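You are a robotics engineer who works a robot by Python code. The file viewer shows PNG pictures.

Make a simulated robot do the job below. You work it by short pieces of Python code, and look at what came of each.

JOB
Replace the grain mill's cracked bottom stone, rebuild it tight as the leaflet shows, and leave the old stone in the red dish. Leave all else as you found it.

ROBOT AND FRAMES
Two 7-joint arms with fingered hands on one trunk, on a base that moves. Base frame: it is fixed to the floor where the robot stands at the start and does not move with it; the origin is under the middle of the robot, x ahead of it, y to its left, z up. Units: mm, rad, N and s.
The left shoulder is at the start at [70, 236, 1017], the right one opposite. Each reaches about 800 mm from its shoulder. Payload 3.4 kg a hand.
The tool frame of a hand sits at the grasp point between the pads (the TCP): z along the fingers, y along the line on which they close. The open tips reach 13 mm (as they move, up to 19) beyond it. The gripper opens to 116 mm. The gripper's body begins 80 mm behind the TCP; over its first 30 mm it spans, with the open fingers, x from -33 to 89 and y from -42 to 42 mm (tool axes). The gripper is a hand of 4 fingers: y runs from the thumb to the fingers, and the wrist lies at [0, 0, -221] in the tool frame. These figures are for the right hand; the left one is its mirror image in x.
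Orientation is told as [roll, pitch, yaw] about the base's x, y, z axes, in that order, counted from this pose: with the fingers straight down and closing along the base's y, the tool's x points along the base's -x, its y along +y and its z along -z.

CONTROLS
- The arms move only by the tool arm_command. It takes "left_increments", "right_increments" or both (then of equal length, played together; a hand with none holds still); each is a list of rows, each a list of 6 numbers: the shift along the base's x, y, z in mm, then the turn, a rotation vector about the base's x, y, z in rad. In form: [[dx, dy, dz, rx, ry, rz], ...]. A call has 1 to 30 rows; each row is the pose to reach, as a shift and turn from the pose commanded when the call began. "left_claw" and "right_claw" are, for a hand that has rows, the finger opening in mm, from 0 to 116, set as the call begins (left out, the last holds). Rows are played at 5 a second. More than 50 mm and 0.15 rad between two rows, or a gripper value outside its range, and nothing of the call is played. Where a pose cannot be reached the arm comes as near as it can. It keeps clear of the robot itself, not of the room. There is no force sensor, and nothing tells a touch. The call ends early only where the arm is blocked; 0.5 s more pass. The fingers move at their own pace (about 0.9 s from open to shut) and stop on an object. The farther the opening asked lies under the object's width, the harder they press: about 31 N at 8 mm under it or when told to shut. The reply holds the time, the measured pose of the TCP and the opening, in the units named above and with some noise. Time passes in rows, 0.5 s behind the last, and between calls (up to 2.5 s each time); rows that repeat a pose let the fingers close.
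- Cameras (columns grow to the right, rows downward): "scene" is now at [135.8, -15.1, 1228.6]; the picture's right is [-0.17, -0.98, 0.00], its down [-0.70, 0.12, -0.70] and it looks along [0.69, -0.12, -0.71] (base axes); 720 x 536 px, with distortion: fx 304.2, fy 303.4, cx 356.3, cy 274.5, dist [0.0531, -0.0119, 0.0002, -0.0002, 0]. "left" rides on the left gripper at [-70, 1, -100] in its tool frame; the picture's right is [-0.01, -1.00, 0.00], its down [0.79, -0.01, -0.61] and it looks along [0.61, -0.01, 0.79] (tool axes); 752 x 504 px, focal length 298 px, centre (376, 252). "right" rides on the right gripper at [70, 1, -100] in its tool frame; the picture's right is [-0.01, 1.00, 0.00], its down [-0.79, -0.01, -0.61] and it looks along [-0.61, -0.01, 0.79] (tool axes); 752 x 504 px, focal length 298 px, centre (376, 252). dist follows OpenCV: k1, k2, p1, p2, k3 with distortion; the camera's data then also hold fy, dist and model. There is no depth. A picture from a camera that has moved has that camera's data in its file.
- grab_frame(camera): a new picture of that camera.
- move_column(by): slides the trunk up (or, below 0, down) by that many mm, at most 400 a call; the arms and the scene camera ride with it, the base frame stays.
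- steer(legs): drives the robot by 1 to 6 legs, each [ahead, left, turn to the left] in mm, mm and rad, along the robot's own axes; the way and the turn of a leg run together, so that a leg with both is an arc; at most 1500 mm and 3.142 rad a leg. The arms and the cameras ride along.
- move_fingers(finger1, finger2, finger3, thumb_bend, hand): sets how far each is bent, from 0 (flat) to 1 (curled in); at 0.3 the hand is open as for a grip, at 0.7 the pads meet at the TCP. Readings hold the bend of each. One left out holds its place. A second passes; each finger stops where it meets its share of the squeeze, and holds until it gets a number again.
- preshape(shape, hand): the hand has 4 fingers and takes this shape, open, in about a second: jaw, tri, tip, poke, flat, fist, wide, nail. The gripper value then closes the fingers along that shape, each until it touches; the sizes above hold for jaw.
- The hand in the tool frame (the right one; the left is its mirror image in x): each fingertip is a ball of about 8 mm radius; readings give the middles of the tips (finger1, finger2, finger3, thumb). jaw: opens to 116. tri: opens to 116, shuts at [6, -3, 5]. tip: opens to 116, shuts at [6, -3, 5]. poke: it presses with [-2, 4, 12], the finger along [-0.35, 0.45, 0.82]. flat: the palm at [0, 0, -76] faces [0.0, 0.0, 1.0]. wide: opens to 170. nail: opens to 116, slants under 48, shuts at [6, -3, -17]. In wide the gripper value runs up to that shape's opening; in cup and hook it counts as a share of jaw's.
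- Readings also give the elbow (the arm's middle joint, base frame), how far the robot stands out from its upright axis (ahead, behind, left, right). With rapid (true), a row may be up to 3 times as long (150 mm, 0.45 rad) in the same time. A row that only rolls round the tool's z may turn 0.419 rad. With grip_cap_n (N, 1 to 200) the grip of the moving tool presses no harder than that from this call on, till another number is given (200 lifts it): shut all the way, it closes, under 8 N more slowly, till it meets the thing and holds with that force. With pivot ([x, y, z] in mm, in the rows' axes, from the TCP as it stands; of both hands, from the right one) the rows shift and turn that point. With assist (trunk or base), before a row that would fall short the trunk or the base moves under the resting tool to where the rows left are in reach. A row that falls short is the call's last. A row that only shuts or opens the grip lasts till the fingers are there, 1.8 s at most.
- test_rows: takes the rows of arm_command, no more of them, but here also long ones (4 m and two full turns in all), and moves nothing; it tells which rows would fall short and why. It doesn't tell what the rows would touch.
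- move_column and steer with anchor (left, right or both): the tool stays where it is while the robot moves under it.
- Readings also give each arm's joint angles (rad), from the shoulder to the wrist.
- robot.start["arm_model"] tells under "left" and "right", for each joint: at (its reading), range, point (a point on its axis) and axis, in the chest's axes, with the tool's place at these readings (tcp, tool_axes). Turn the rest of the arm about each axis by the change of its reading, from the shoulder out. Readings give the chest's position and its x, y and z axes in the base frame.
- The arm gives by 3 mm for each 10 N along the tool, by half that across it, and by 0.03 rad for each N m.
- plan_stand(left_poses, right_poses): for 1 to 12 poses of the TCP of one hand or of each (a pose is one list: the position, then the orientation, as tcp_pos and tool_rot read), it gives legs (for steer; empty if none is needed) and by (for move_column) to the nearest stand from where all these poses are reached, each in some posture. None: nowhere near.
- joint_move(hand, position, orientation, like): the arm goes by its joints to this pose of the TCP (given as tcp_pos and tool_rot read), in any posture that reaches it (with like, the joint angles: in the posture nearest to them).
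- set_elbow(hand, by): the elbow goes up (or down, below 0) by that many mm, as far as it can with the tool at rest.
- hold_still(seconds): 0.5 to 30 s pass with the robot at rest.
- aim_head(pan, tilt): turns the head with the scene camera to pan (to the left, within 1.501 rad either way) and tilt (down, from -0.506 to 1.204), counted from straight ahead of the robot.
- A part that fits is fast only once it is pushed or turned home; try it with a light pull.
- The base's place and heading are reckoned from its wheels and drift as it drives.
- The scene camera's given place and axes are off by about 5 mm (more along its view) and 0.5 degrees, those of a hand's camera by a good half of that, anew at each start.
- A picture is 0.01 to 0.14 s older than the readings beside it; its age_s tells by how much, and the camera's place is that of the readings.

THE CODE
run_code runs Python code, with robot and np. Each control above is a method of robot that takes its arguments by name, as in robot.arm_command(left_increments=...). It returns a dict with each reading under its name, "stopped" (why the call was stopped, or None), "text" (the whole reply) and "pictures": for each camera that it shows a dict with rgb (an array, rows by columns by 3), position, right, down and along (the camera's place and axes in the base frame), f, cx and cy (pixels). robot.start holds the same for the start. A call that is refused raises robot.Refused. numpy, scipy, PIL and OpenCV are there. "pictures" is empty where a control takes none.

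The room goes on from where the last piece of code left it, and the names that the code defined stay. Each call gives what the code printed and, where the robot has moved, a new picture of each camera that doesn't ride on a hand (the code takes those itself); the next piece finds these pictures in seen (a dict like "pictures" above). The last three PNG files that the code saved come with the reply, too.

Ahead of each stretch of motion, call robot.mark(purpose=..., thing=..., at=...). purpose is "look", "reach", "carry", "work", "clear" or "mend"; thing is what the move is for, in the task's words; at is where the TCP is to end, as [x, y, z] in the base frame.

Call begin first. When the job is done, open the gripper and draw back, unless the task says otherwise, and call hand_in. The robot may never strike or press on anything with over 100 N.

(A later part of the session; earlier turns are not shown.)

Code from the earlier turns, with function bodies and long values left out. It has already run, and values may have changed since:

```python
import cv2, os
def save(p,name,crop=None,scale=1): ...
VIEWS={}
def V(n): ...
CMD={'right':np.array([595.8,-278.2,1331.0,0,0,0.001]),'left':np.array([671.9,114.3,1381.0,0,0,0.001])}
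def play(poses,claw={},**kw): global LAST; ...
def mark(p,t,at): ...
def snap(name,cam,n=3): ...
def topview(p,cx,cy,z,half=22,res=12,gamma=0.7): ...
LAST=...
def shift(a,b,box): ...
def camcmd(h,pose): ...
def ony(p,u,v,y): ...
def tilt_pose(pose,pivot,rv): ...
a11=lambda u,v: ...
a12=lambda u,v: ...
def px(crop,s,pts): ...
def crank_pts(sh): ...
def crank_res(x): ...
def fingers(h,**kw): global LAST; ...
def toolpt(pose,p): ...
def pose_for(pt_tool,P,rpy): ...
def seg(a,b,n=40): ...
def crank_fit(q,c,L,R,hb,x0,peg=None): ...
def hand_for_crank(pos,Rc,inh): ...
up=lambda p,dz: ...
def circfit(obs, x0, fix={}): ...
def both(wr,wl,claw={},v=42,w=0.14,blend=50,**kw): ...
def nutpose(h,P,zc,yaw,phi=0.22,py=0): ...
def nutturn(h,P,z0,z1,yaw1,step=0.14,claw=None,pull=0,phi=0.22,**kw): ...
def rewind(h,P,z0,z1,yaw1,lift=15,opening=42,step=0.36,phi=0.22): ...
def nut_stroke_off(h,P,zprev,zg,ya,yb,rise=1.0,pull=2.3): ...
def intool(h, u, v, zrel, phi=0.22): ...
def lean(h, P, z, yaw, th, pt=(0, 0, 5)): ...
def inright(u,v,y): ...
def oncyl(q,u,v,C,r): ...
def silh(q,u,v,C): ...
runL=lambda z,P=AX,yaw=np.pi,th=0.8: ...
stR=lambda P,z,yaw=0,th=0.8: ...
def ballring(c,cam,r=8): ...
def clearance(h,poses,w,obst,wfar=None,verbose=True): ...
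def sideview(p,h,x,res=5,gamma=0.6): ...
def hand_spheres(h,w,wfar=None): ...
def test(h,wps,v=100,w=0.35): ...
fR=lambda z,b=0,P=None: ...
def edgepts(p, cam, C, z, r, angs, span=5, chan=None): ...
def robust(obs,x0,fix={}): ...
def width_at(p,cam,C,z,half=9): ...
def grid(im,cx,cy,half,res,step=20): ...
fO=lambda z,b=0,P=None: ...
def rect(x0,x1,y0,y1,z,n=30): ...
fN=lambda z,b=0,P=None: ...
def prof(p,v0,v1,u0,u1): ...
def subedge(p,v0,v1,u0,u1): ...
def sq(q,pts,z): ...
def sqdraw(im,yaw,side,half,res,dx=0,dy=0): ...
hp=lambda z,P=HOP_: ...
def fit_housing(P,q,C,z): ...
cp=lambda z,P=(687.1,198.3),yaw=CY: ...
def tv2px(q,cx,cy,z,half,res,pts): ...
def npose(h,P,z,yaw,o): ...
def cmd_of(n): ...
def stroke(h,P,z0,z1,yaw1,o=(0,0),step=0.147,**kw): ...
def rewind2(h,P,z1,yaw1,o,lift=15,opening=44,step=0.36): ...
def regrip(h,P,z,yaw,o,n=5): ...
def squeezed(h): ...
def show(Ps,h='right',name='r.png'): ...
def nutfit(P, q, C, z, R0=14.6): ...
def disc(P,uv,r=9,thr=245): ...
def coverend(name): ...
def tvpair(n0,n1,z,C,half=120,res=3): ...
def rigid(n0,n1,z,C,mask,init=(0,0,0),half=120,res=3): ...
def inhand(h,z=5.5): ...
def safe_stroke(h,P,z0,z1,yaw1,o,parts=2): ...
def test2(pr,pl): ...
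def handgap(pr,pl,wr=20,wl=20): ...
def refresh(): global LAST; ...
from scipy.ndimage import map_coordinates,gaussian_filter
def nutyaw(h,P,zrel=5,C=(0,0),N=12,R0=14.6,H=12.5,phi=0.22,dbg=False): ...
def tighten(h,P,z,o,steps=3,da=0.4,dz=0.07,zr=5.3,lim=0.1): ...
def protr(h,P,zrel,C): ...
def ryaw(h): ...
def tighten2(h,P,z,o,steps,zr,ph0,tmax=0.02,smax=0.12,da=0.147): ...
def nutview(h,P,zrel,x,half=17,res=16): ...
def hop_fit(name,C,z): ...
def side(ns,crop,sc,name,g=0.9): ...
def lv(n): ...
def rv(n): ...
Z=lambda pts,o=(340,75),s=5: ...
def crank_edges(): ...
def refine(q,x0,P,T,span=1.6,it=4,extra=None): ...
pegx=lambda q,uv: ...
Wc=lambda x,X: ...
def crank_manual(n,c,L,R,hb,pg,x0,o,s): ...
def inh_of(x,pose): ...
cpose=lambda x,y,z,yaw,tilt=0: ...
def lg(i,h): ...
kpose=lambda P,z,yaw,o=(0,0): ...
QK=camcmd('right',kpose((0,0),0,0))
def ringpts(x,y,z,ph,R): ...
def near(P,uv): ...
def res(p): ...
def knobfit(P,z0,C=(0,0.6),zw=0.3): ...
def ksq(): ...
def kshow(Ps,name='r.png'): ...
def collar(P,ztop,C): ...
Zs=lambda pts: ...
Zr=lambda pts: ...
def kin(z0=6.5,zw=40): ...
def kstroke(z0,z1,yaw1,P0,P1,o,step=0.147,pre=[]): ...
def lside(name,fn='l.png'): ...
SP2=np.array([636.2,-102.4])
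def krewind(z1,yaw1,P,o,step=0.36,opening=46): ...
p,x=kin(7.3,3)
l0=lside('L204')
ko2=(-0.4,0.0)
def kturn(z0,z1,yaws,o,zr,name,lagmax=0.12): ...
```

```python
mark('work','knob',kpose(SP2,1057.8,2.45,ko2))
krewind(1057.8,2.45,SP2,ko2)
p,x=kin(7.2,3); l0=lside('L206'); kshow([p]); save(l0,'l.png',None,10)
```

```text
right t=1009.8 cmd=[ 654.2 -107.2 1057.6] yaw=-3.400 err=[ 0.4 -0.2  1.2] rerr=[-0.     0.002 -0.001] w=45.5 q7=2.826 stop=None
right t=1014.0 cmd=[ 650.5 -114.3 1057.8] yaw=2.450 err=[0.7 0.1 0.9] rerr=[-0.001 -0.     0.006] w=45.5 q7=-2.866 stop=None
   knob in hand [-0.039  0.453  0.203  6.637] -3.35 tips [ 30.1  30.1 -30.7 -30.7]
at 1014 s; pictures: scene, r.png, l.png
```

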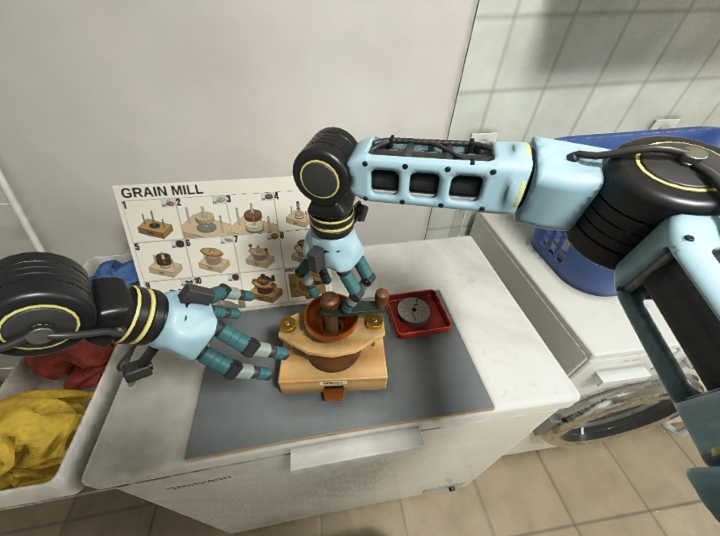

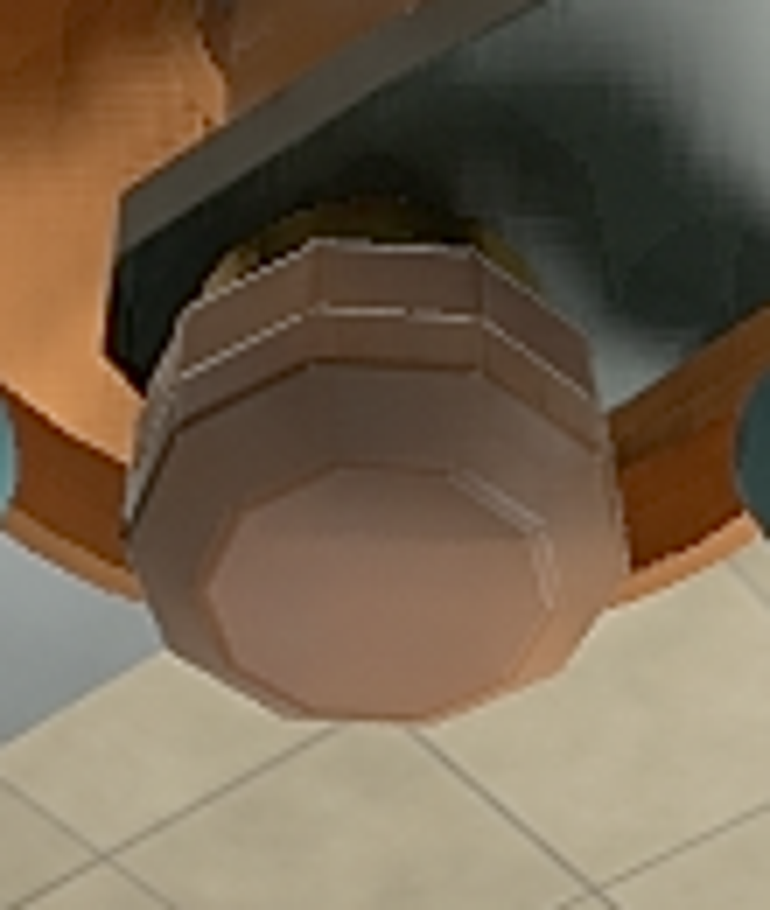

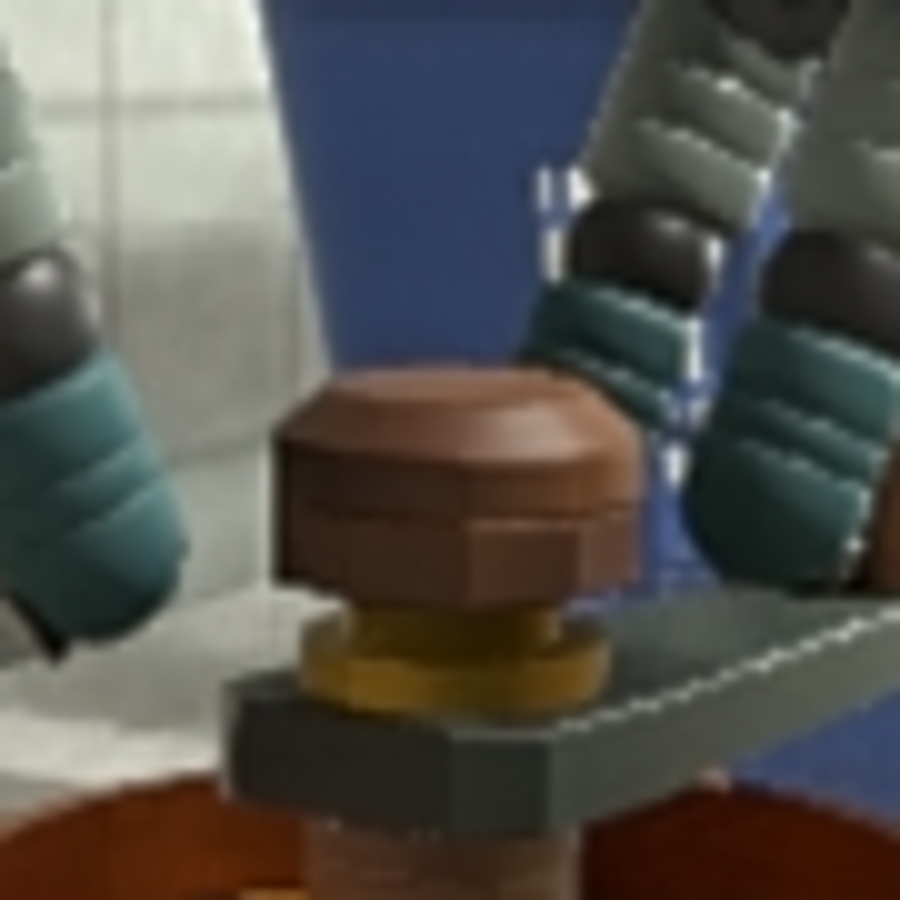

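```python
ko2=(-0.8,0.2)
kturn(1057.8,1056.65,[0.9,-0.4,-1.4,-2.1,-2.8,-3.4],ko2,6.9,'L207',0.14)
```

```text
right t=1017.3 cmd=[ 650.3 -113.9 1057.8] yaw=2.450 err=[-0.7 -0.1 -0.6] rerr=[-0.003 -0.004  0.002] w=5.3 q7=-2.859 stop=None
   knob in hand [-0.745  0.321  0.171  6.953] -3.38 tips [  7.   19.4 -19.8  -2.5]
right t=1020.0 cmd=[ 625.  -116.8 1057.5] yaw=0.900 err=[-1.1  0.6  0.8] rerr=[-0.     0.003  0.004] w=5.3 q7=-1.246 stop=None
   knob in hand [-0.704  0.371  0.185  6.831] -3.5 tips [  7.   19.7 -19.8  -2.5]
right t=1022.3 cmd=[ 619.4  -95.5 1057.2] yaw=-0.400 err=[-2.   3.8  3. ] rerr=[-0.003  0.003 -0.002] w=0.2 q7=0.072 stop=None
   knob in hand [-1.926  1.606 -0.209  6.833] -2.28 tips [ 6.5  5.5 -7.3 -6.7]
stop: lag 0.248
at 1023 s; pictures: scene, r.png, l.png
```

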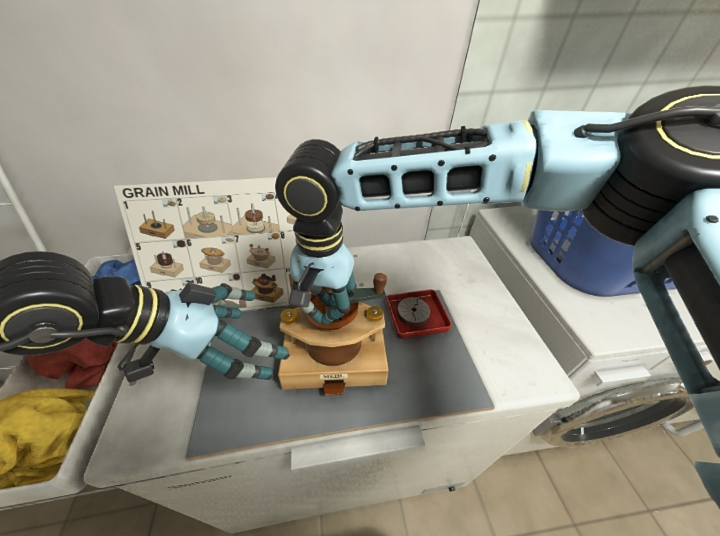

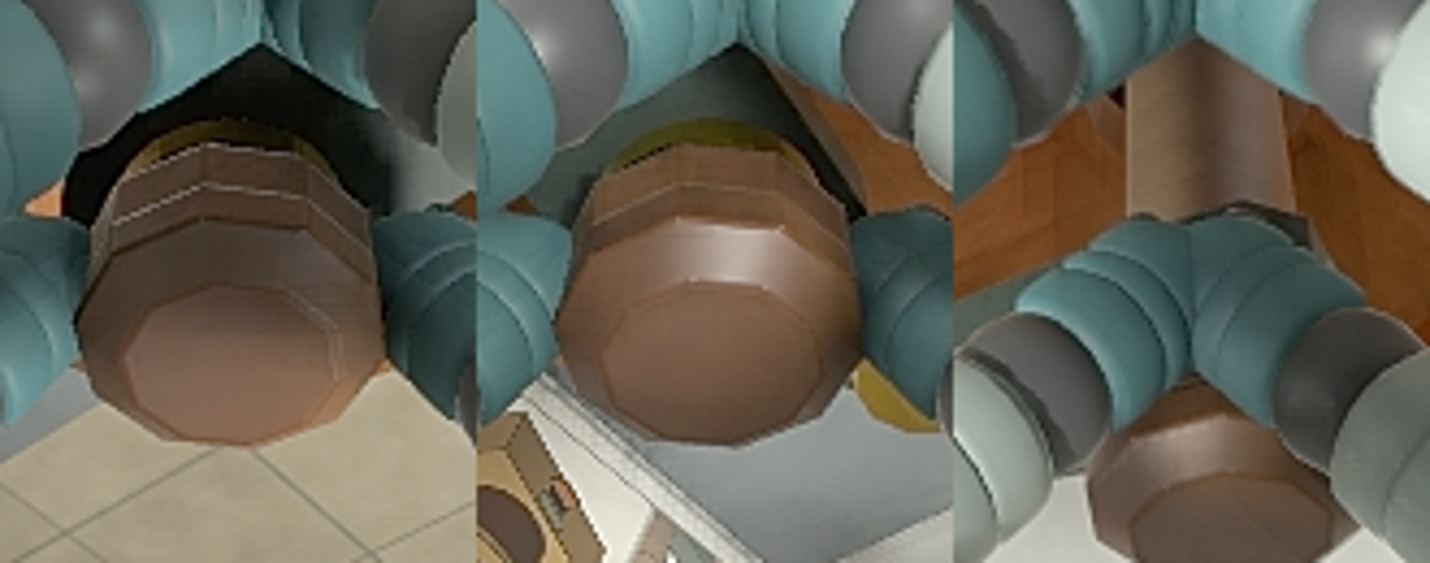

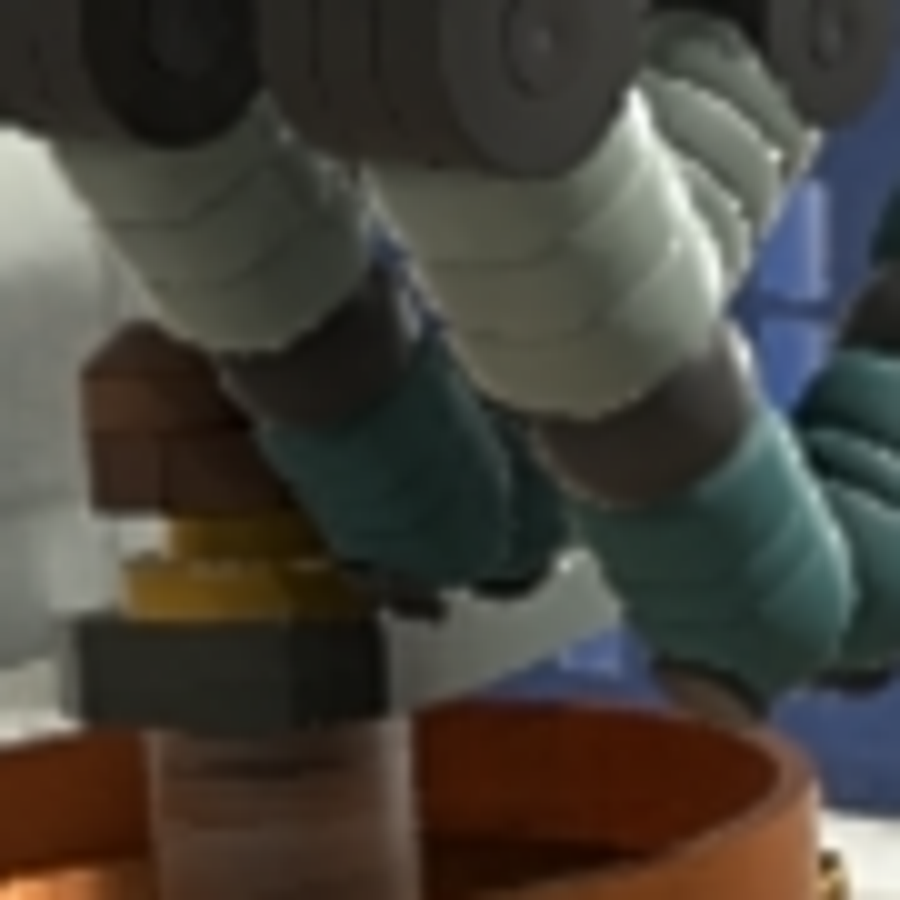

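```python
S=snap('S208','scene',4); r=snap('R208','right',3); l=snap('L208','left',3)
side(['S197','S208'],(250,250,420,420),4,'s.png',0.85)
save(np.hstack([np.rot90(VIEWS[n][0]['rgb'][0:330,230:560],2) for n in ('L206','L208')]),'l.png',None,2.2)
save(r,'r.png',None,1.6)
print(np.array(LAST['right_fingertips']))
```

```text
[[ 18.3   6.5   5.6]
 [-19.2   5.5   4.9]
 [-19.3  -7.3   5.3]
 [ 17.4  -6.7   4.8]]
at 1023 s; pictures: s.png, l.png, r.png
```

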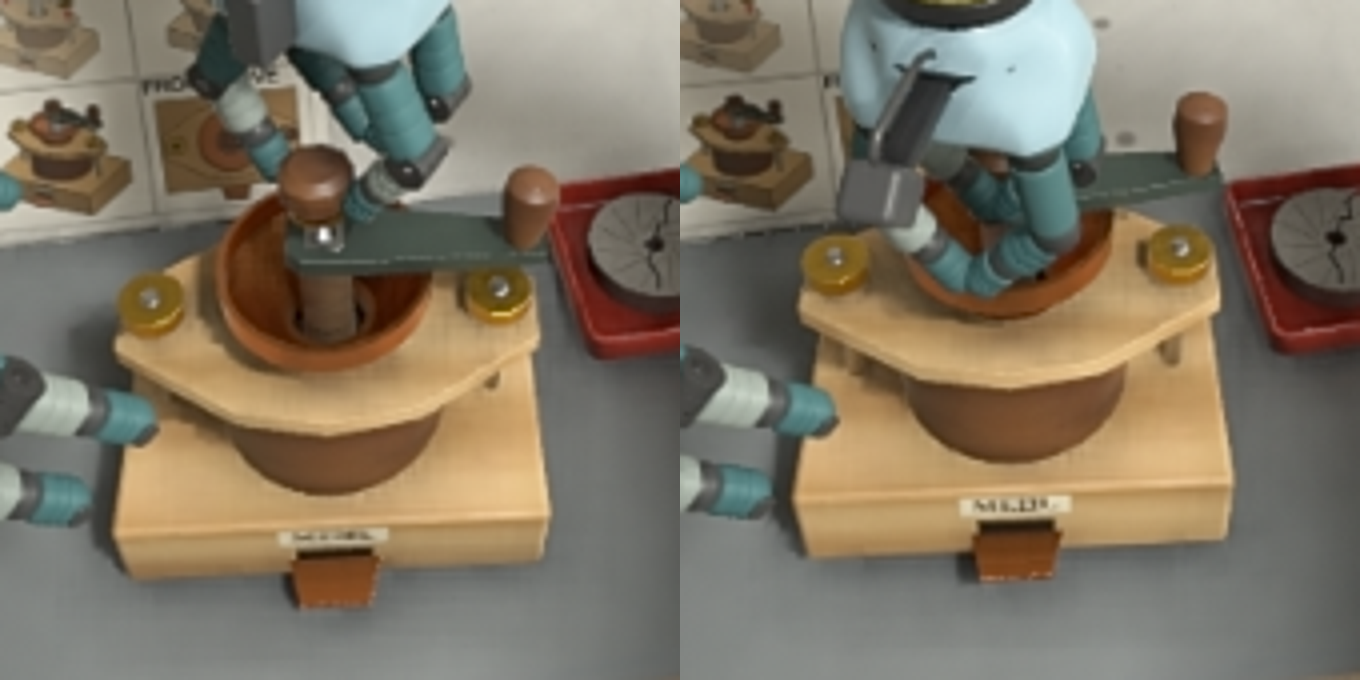

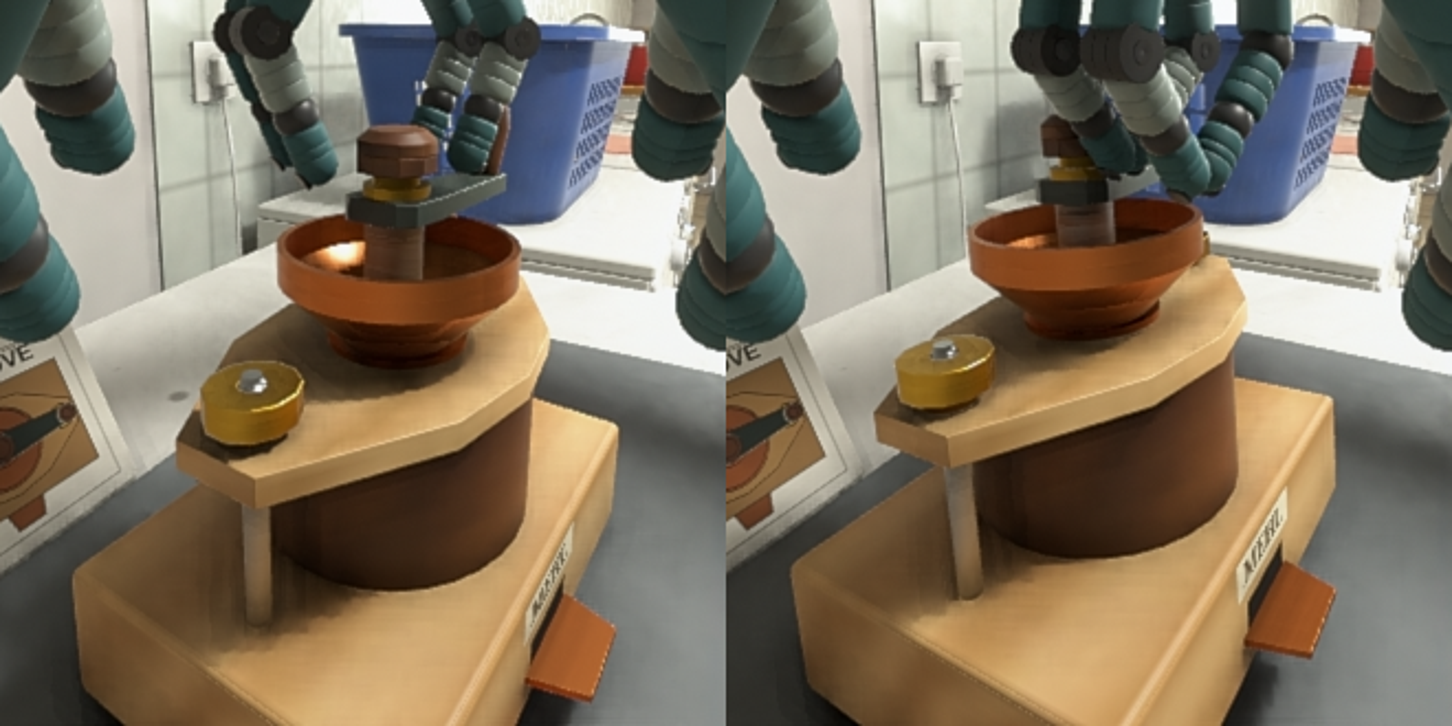

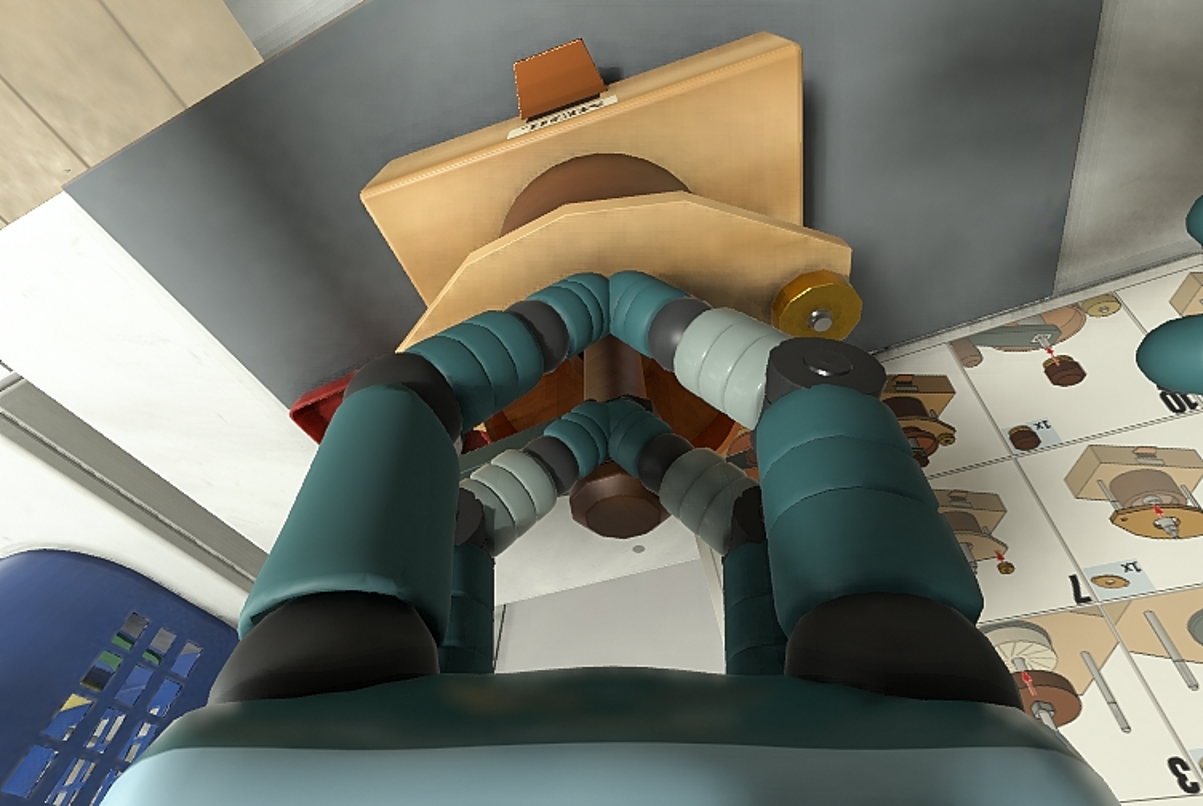

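```python
c0=CMD['right'].copy(); d=np.array([-0.99,0.13,0,0,0,0])
tgt=c0+d*28+[0,0,1,0,0,0]
mark('mend','grain mill',tgt)
ss=[3,7,11,14.5,17.5,20,22,24,26,28]
play({'right':[c0+(tgt-c0)*s_/28 for s_ in ss]})
S=snap('S209','scene',4); r=snap('R209','right',3); l=snap('L209','left',3)
side(['S197','S209'],(250,250,420,420),4,'s.png',0.85)
save(np.hstack([np.rot90(VIEWS[n][0]['rgb'][0:330,230:560],2) for n in ('L206','L209')]),'l.png',None,2.2)
save(r,'r.png',None,1.6)
```

```text
right t=1025.0 cmd=[ 591.6  -91.9 1058.2] yaw=-0.400 err=[ 0.1 -0.2  0.9] rerr=[-0.001  0.001  0.001] w=0.2 q7=0.155 stop=None
at 1025 s; pictures: scene, s.png, l.png, r.png
```

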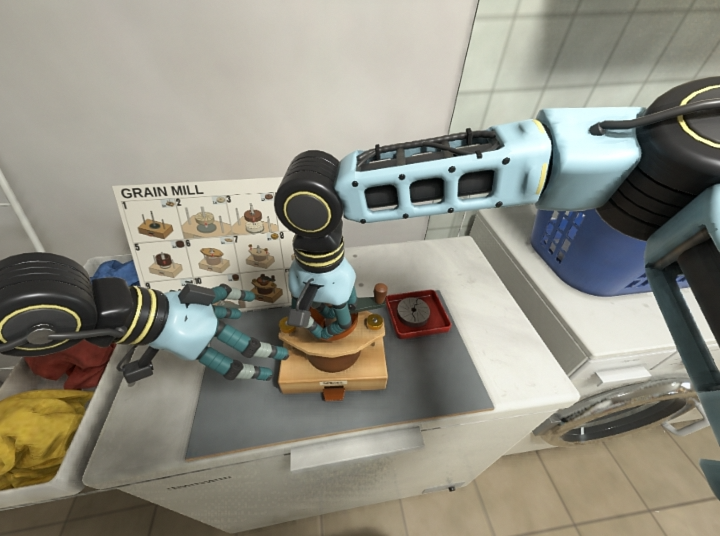

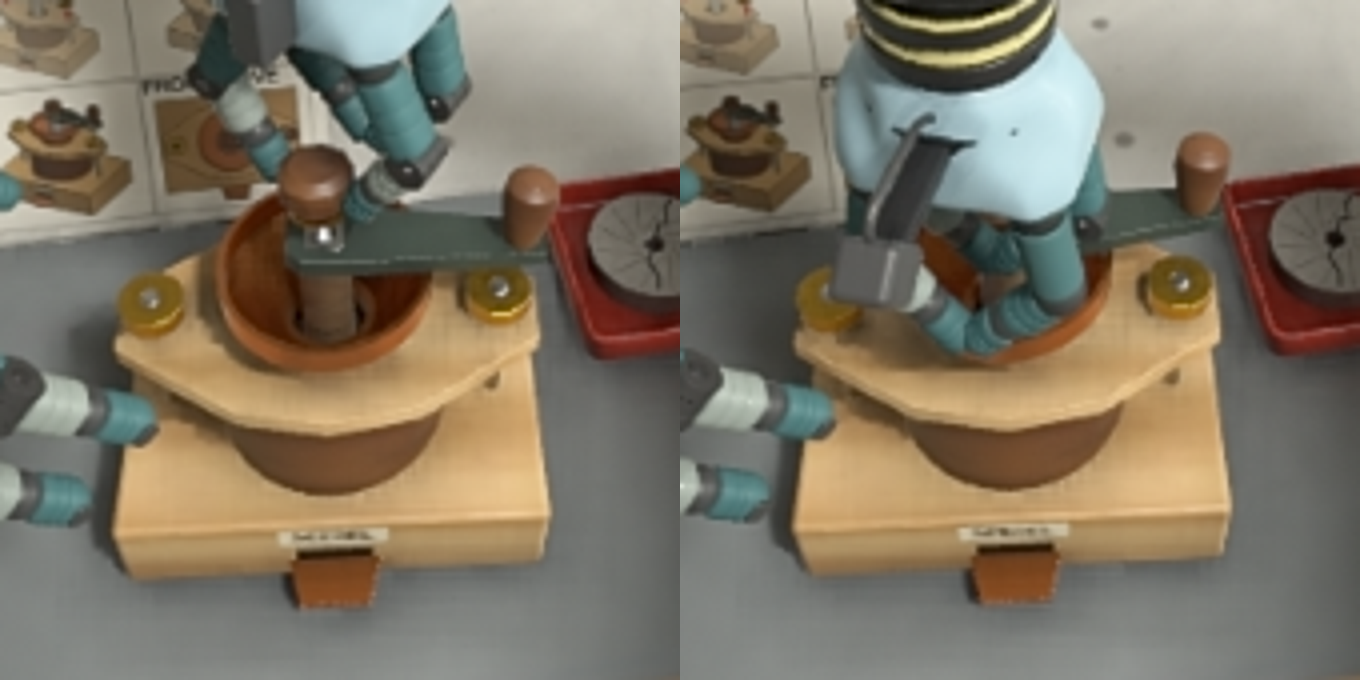

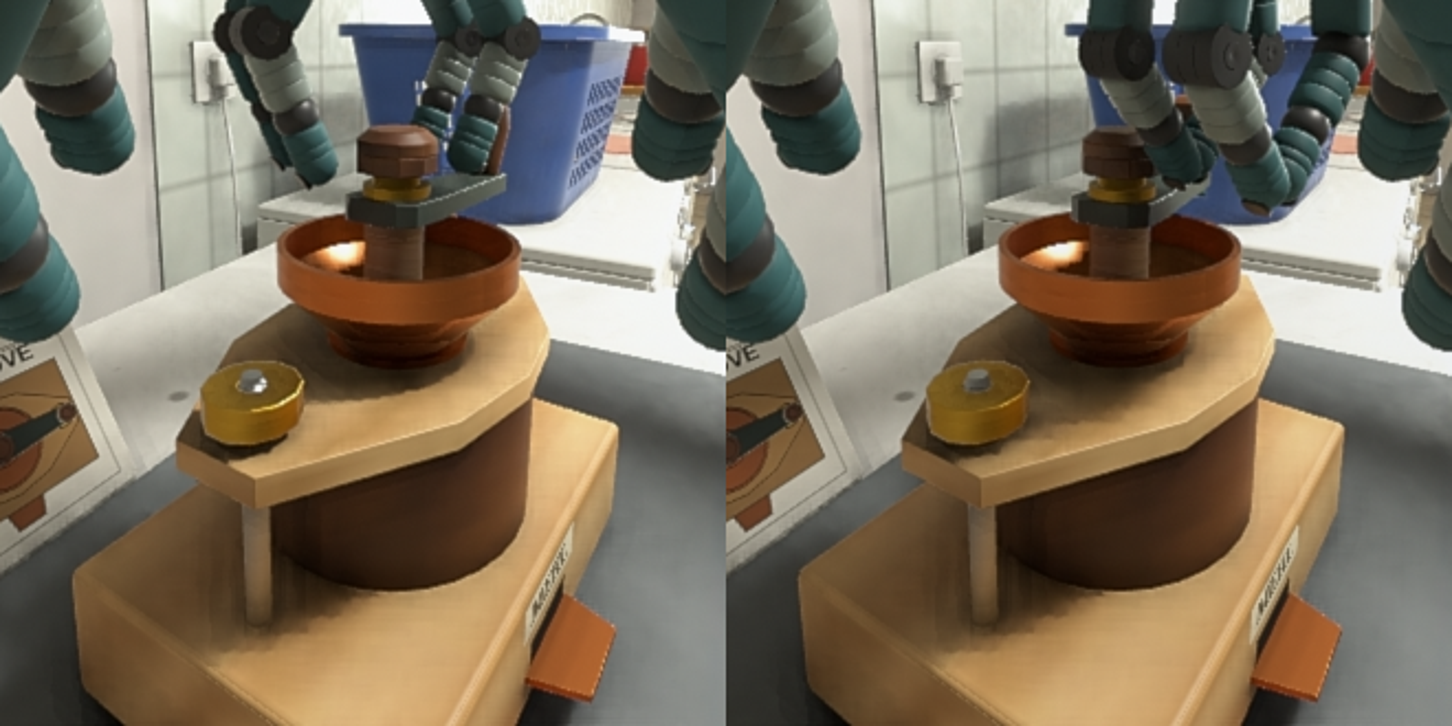

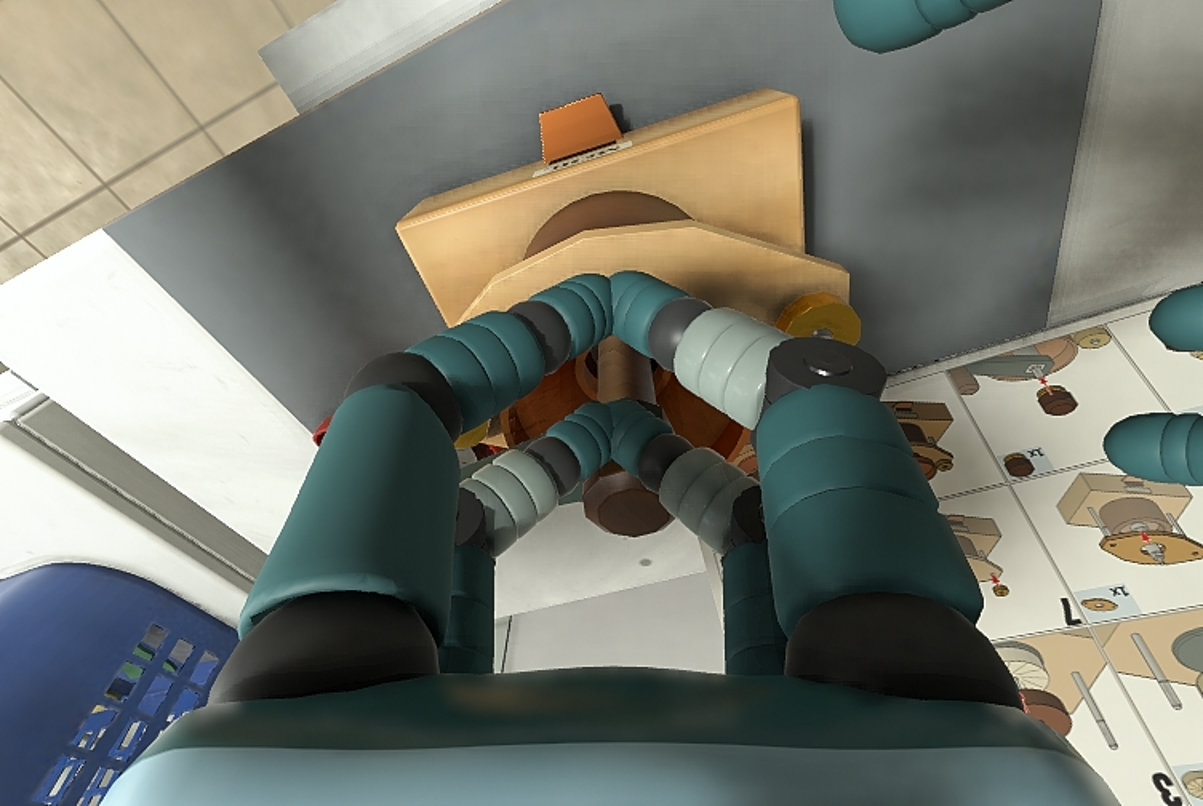

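```python
save(np.hstack([np.rot90(np.clip(255*(VIEWS[n][0]['rgb'][220:310,320:425]/255)**0.75,0,255),2) for n in ('L206','L209')]),'l.png',None,7)
def rowprof(n,u0,u1,v0,v1):
    im=VIEWS[n][0]['rgb'][v0:v1,u0:u1].astype(float).mean(1); return im
for n,u in (('L202',379),('L204',379),('L206',379),('L209',381)):
    pr=rowprof(n,u-2,u+3,262,282); d=(pr[:,0]-pr[:,2]); # brown vs blue
    k=np.where((d[:-1]>0)&(d[1:]<=0))[0][-1]; print(n,'knob top row',262+k+d[k]/(d[k]-d[k+1]), 'ref',shift(VIEWS['L206'][0],VIEWS[n][0],(400,100,470,160)))
qs=V('S209'); save(qs,'s.png',(345,270,405,330),14)
```

```text
L202 knob top row 275.1958041958042 ref (array([-0.  , -0.08], dtype=float32), 0.999)
L204 knob top row 274.0379746835443 ref (array([-0.35,  0.45], dtype=float32), 0.982)
L206 knob top row 273.01559020044544 ref (array([0., 0.], dtype=float32), 1.0)
L209 knob top row 272.0 ref (array([-0.58, -0.3 ], dtype=float32), 0.815)
at 1025 s; pictures: l.png, s.png
```

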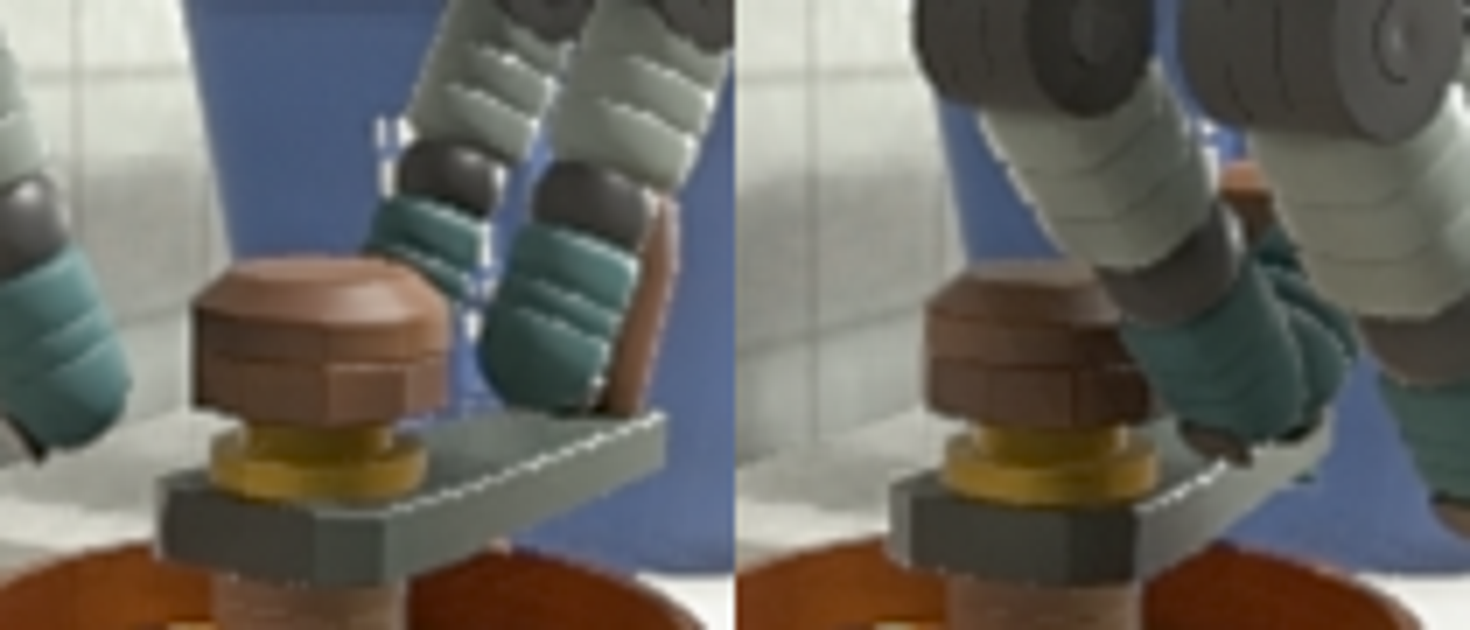

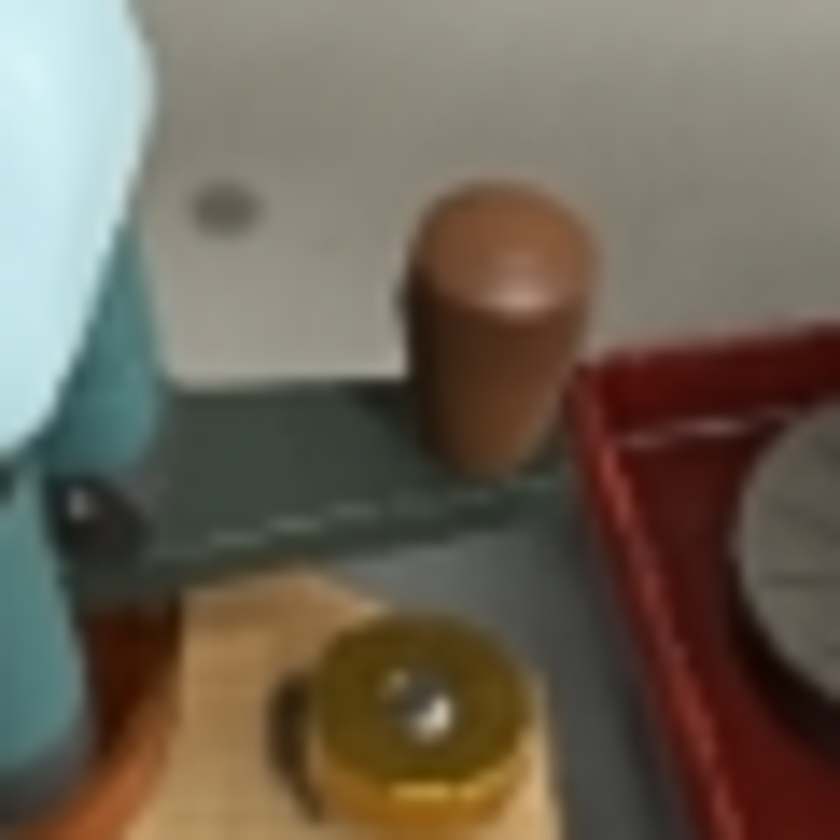

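```python
c0=CMD['right'].copy(); SP2=np.array([636.6,-102.3])
mark('mend','knob',kpose(SP2,1057.3,2.2,(-0.6,0)))
play({'right':[c0]*2},{'right':50})
seq=[(-0.3,(24,4)),(-0.08,(18,1)),(0.2,(10,0)),(0.5,(3,0)),(0.85,(-0.6,0)),(1.2,(-0.6,0)),(1.55,(-0.6,0)),(1.85,(-0.6,0)),(2.08,(-0.6,0)),(2.2,(-0.6,0))]
play({'right':[kpose(SP2,1058.2-0.9*i/9,y_,o_) for i,(y_,o_) in enumerate(seq)]},rapid=True)
p,x=kin(6.8,3); l0=lside('L210'); kshow([p]); save(l0,'l.png',None,10)
```

```text
right t=1026.4 cmd=[ 591.6  -91.9 1058.2] yaw=-0.400 err=[ 0.1 -0.2  0.5] rerr=[-0.002  0.004  0.001] w=49.3 q7=0.154 stop=None
right t=1028.9 cmd=[ 647.4 -117.2 1057.3] yaw=2.200 err=[ 0.1 -0.   0.6] rerr=[-0.     0.004  0.004] w=49.3 q7=-2.613 stop=None
   knob in hand [-0.812  0.561 -0.054  6.932] -3.34 tips [ 33.3  32.5 -33.1 -33. ]
at 1029 s; pictures: scene, r.png, l.png
```

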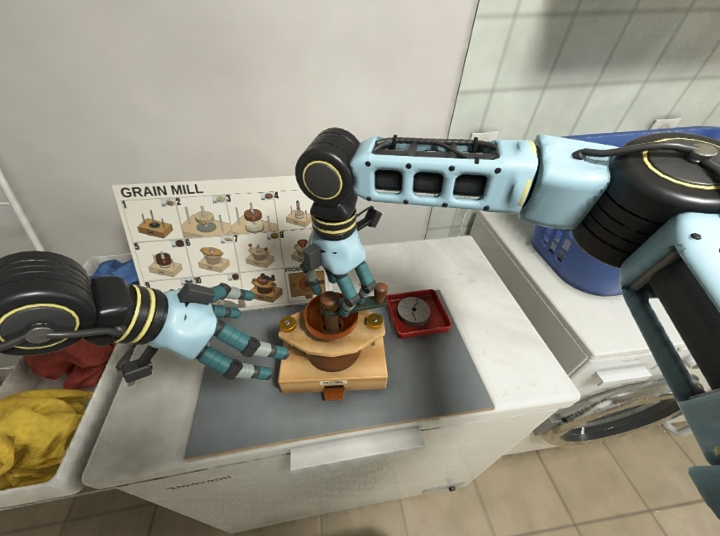

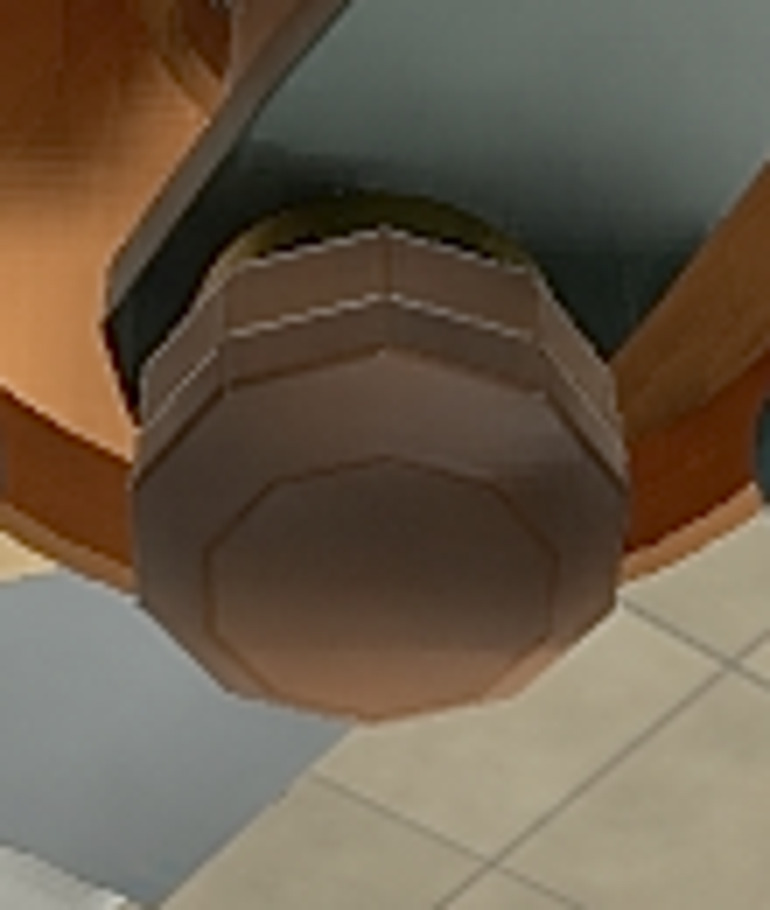

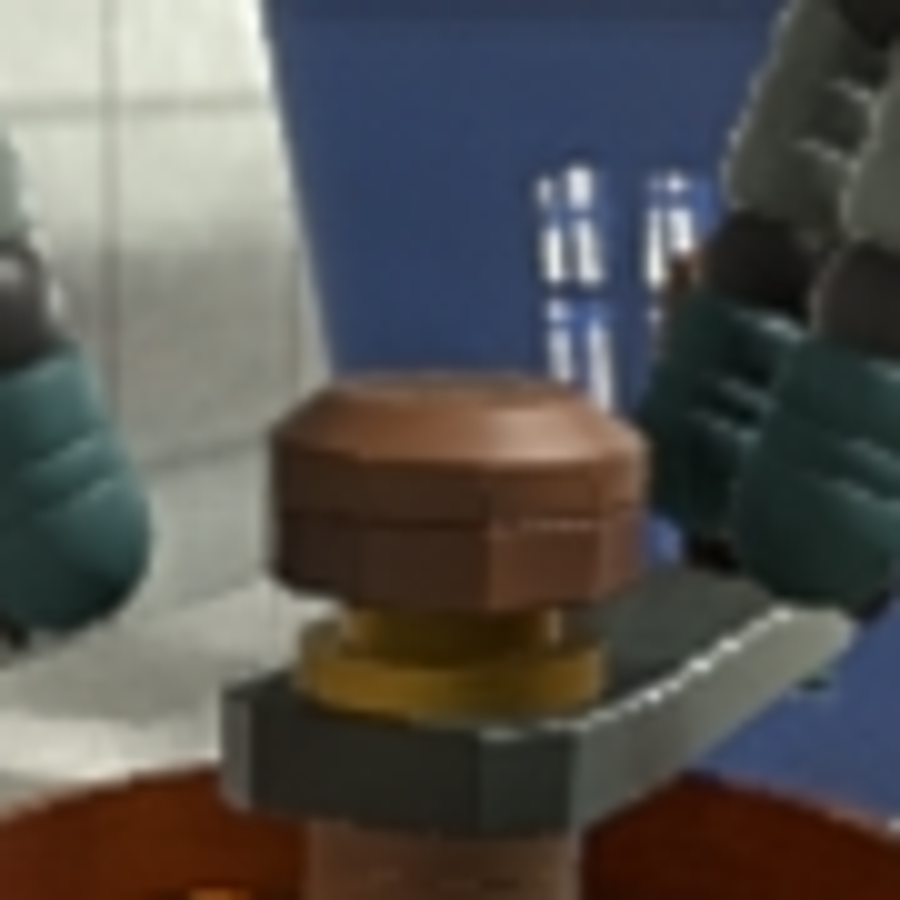

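```python
for n in ('L192','L193','L194','L196','L203','L205','L209','L210'):
    print(n,shift(VIEWS['L206'][0],VIEWS[n][0],(385,60,470,150)),shift(VIEWS['L206'][0],VIEWS[n][0],(425,250,470,310)))
def lcrop(n): return np.rot90(np.clip(255*(VIEWS[n][0]['rgb'][222:298,325:412]/255)**0.7,0,255),2)
save(np.vstack([np.hstack([lcrop(n) for n in ('L192','L193')]),np.hstack([lcrop(n) for n in ('L205','L210')])]),'l.png',None,8)
side(['R8','R9'],(300,190,460,340),4.4,'r.png',0.7)
```

```text
L192 (array([-0.41, -0.04], dtype=float32), 0.996) (array([-0.17, -0.74], dtype=float32), 0.311)
L193 (array([ 0.05, -0.39], dtype=float32), 0.997) (array([-0.06, -0.82], dtype=float32), 0.314)
L194 (array([-0.11, -0.19], dtype=float32), 0.999) (array([-0.14, -0.78], dtype=float32), 0.309)
L196 (array([-0.23, -0.13], dtype=float32), 0.997) (array([-0.04, -0.67], dtype=float32), 0.311)
L203 (array([-1.21,  0.69], dtype=float32), 0.998) (array([-1.08, 12.98], dtype=float32), 0.841)
L205 (array([-0.73,  0.59], dtype=float32), 0.999) (array([-0.97,  9.02], dtype=float32), 0.848)
L209 (array([-0.27, -0.4 ], dtype=float32), 0.912) (array([-0.06, -0.72], dtype=float32), 0.312)
L210 (array([-0.03,  0.48], dtype=float32), 0.993) (array([-1.99,  7.02], dtype=float32), 0.853)
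at 1029 s; pictures: l.png, r.png
```

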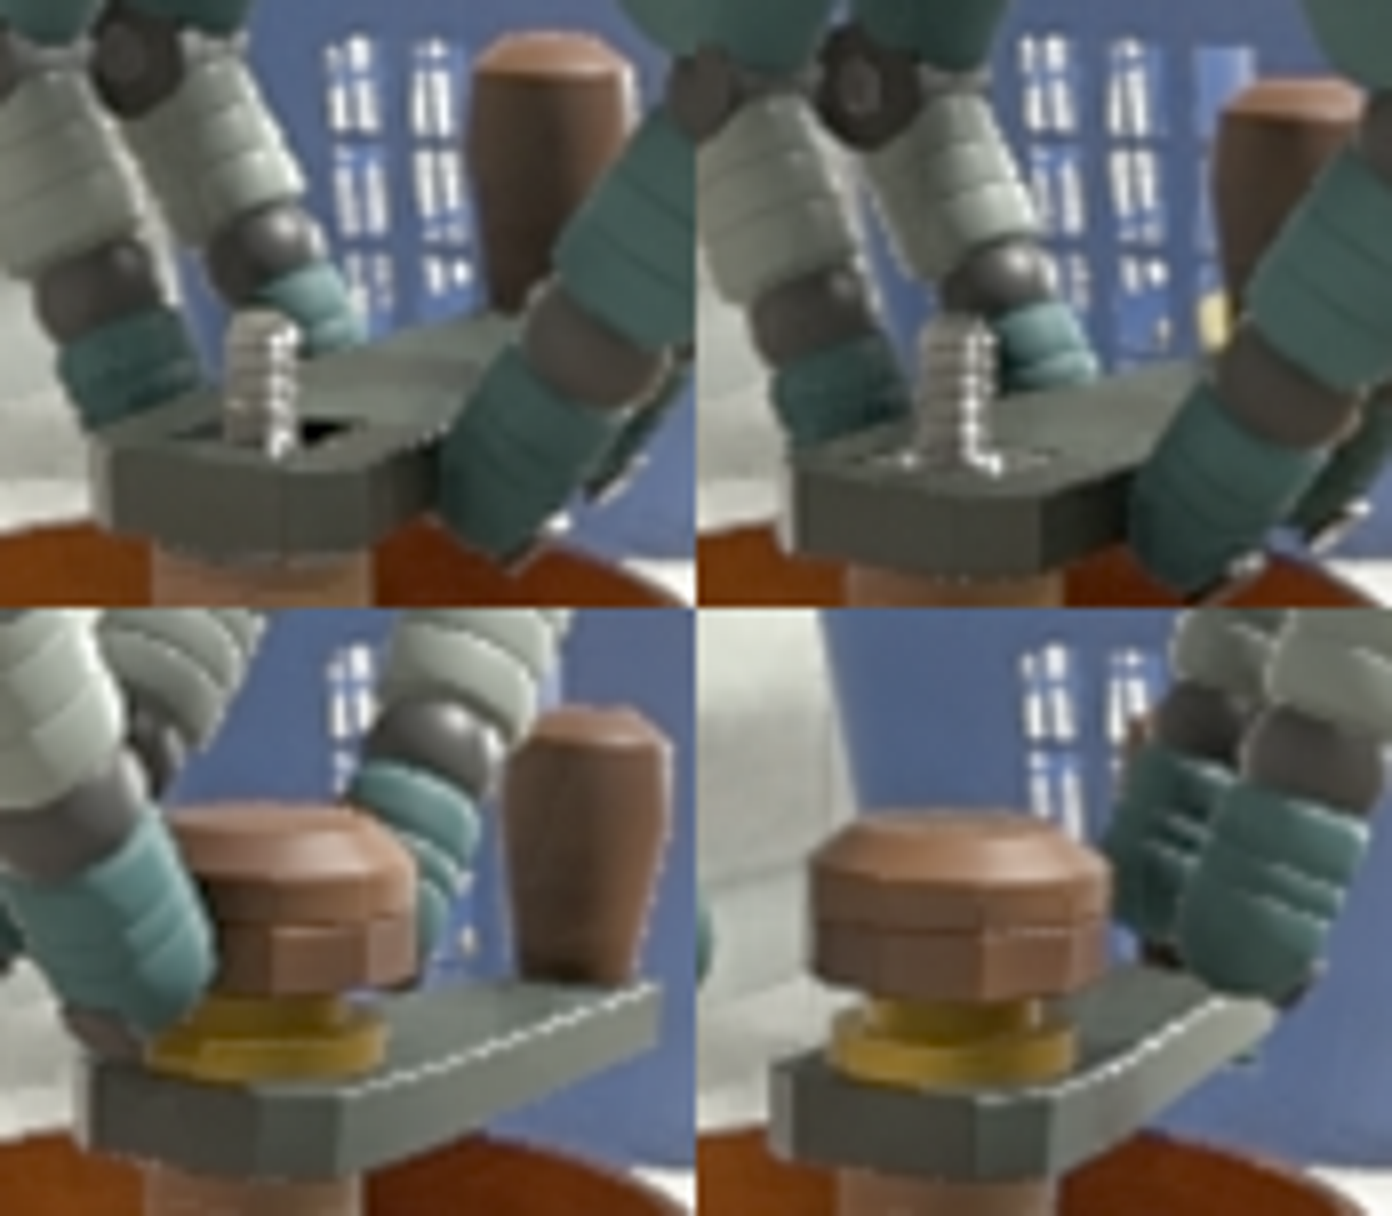

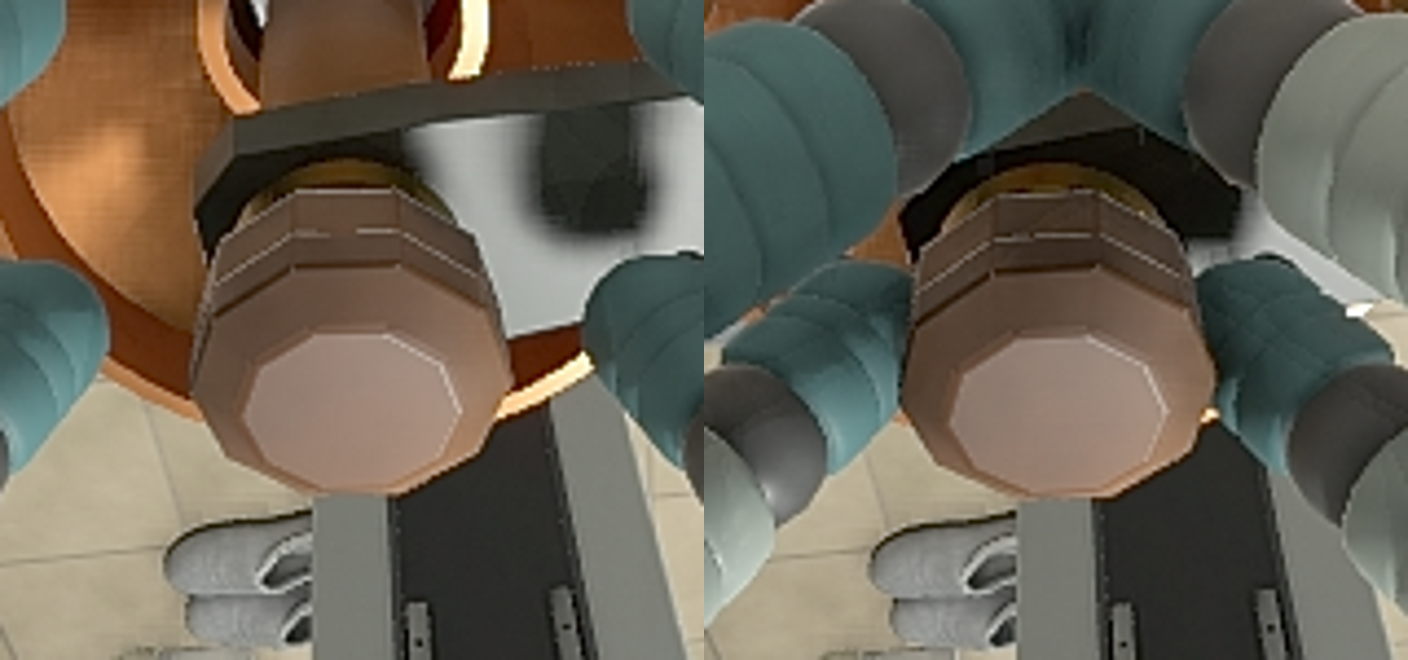

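```python
p=snap('R210','right',10)
def ktop(P,x,zt,rot):
    im=topview(dict(QK,rgb=P['rgb']),x[0],x[1],zt,17,10,1.0).astype(np.float32).mean(2)
    hp=(im-gaussian_filter(im,14))/ (gaussian_filter(im,14)+5); hp=np.clip(128+hp*2500,0,255).astype(np.uint8)
    M=cv2.getRotationMatrix2D((170,170),-np.degrees(rot),1); return cv2.warpAffine(hp,M,(340,340))
outs=[]
for n,z0,th in (('R195',-31.2,17.58),('R23',8.4,17.27),('R196',8,17.34),('R210',6.9,0)):
    P=VIEWS[n][0]; x,_=knobfit(P,z0,zw=10); print(n,x); outs.append(ktop(P,x,x[3],0))
save(np.hstack(outs),'r.png',None,1.1)
```

```text
R195 [  0.062   0.361  -0.013 -31.181]
R23 [-1.136  0.55   0.306  8.45 ]
R196 [ 0.558 -0.773 -0.293  8.095]
R210 [-1.049  0.282 -0.041  7.172]
at 1029 s; pictures: r.png
```

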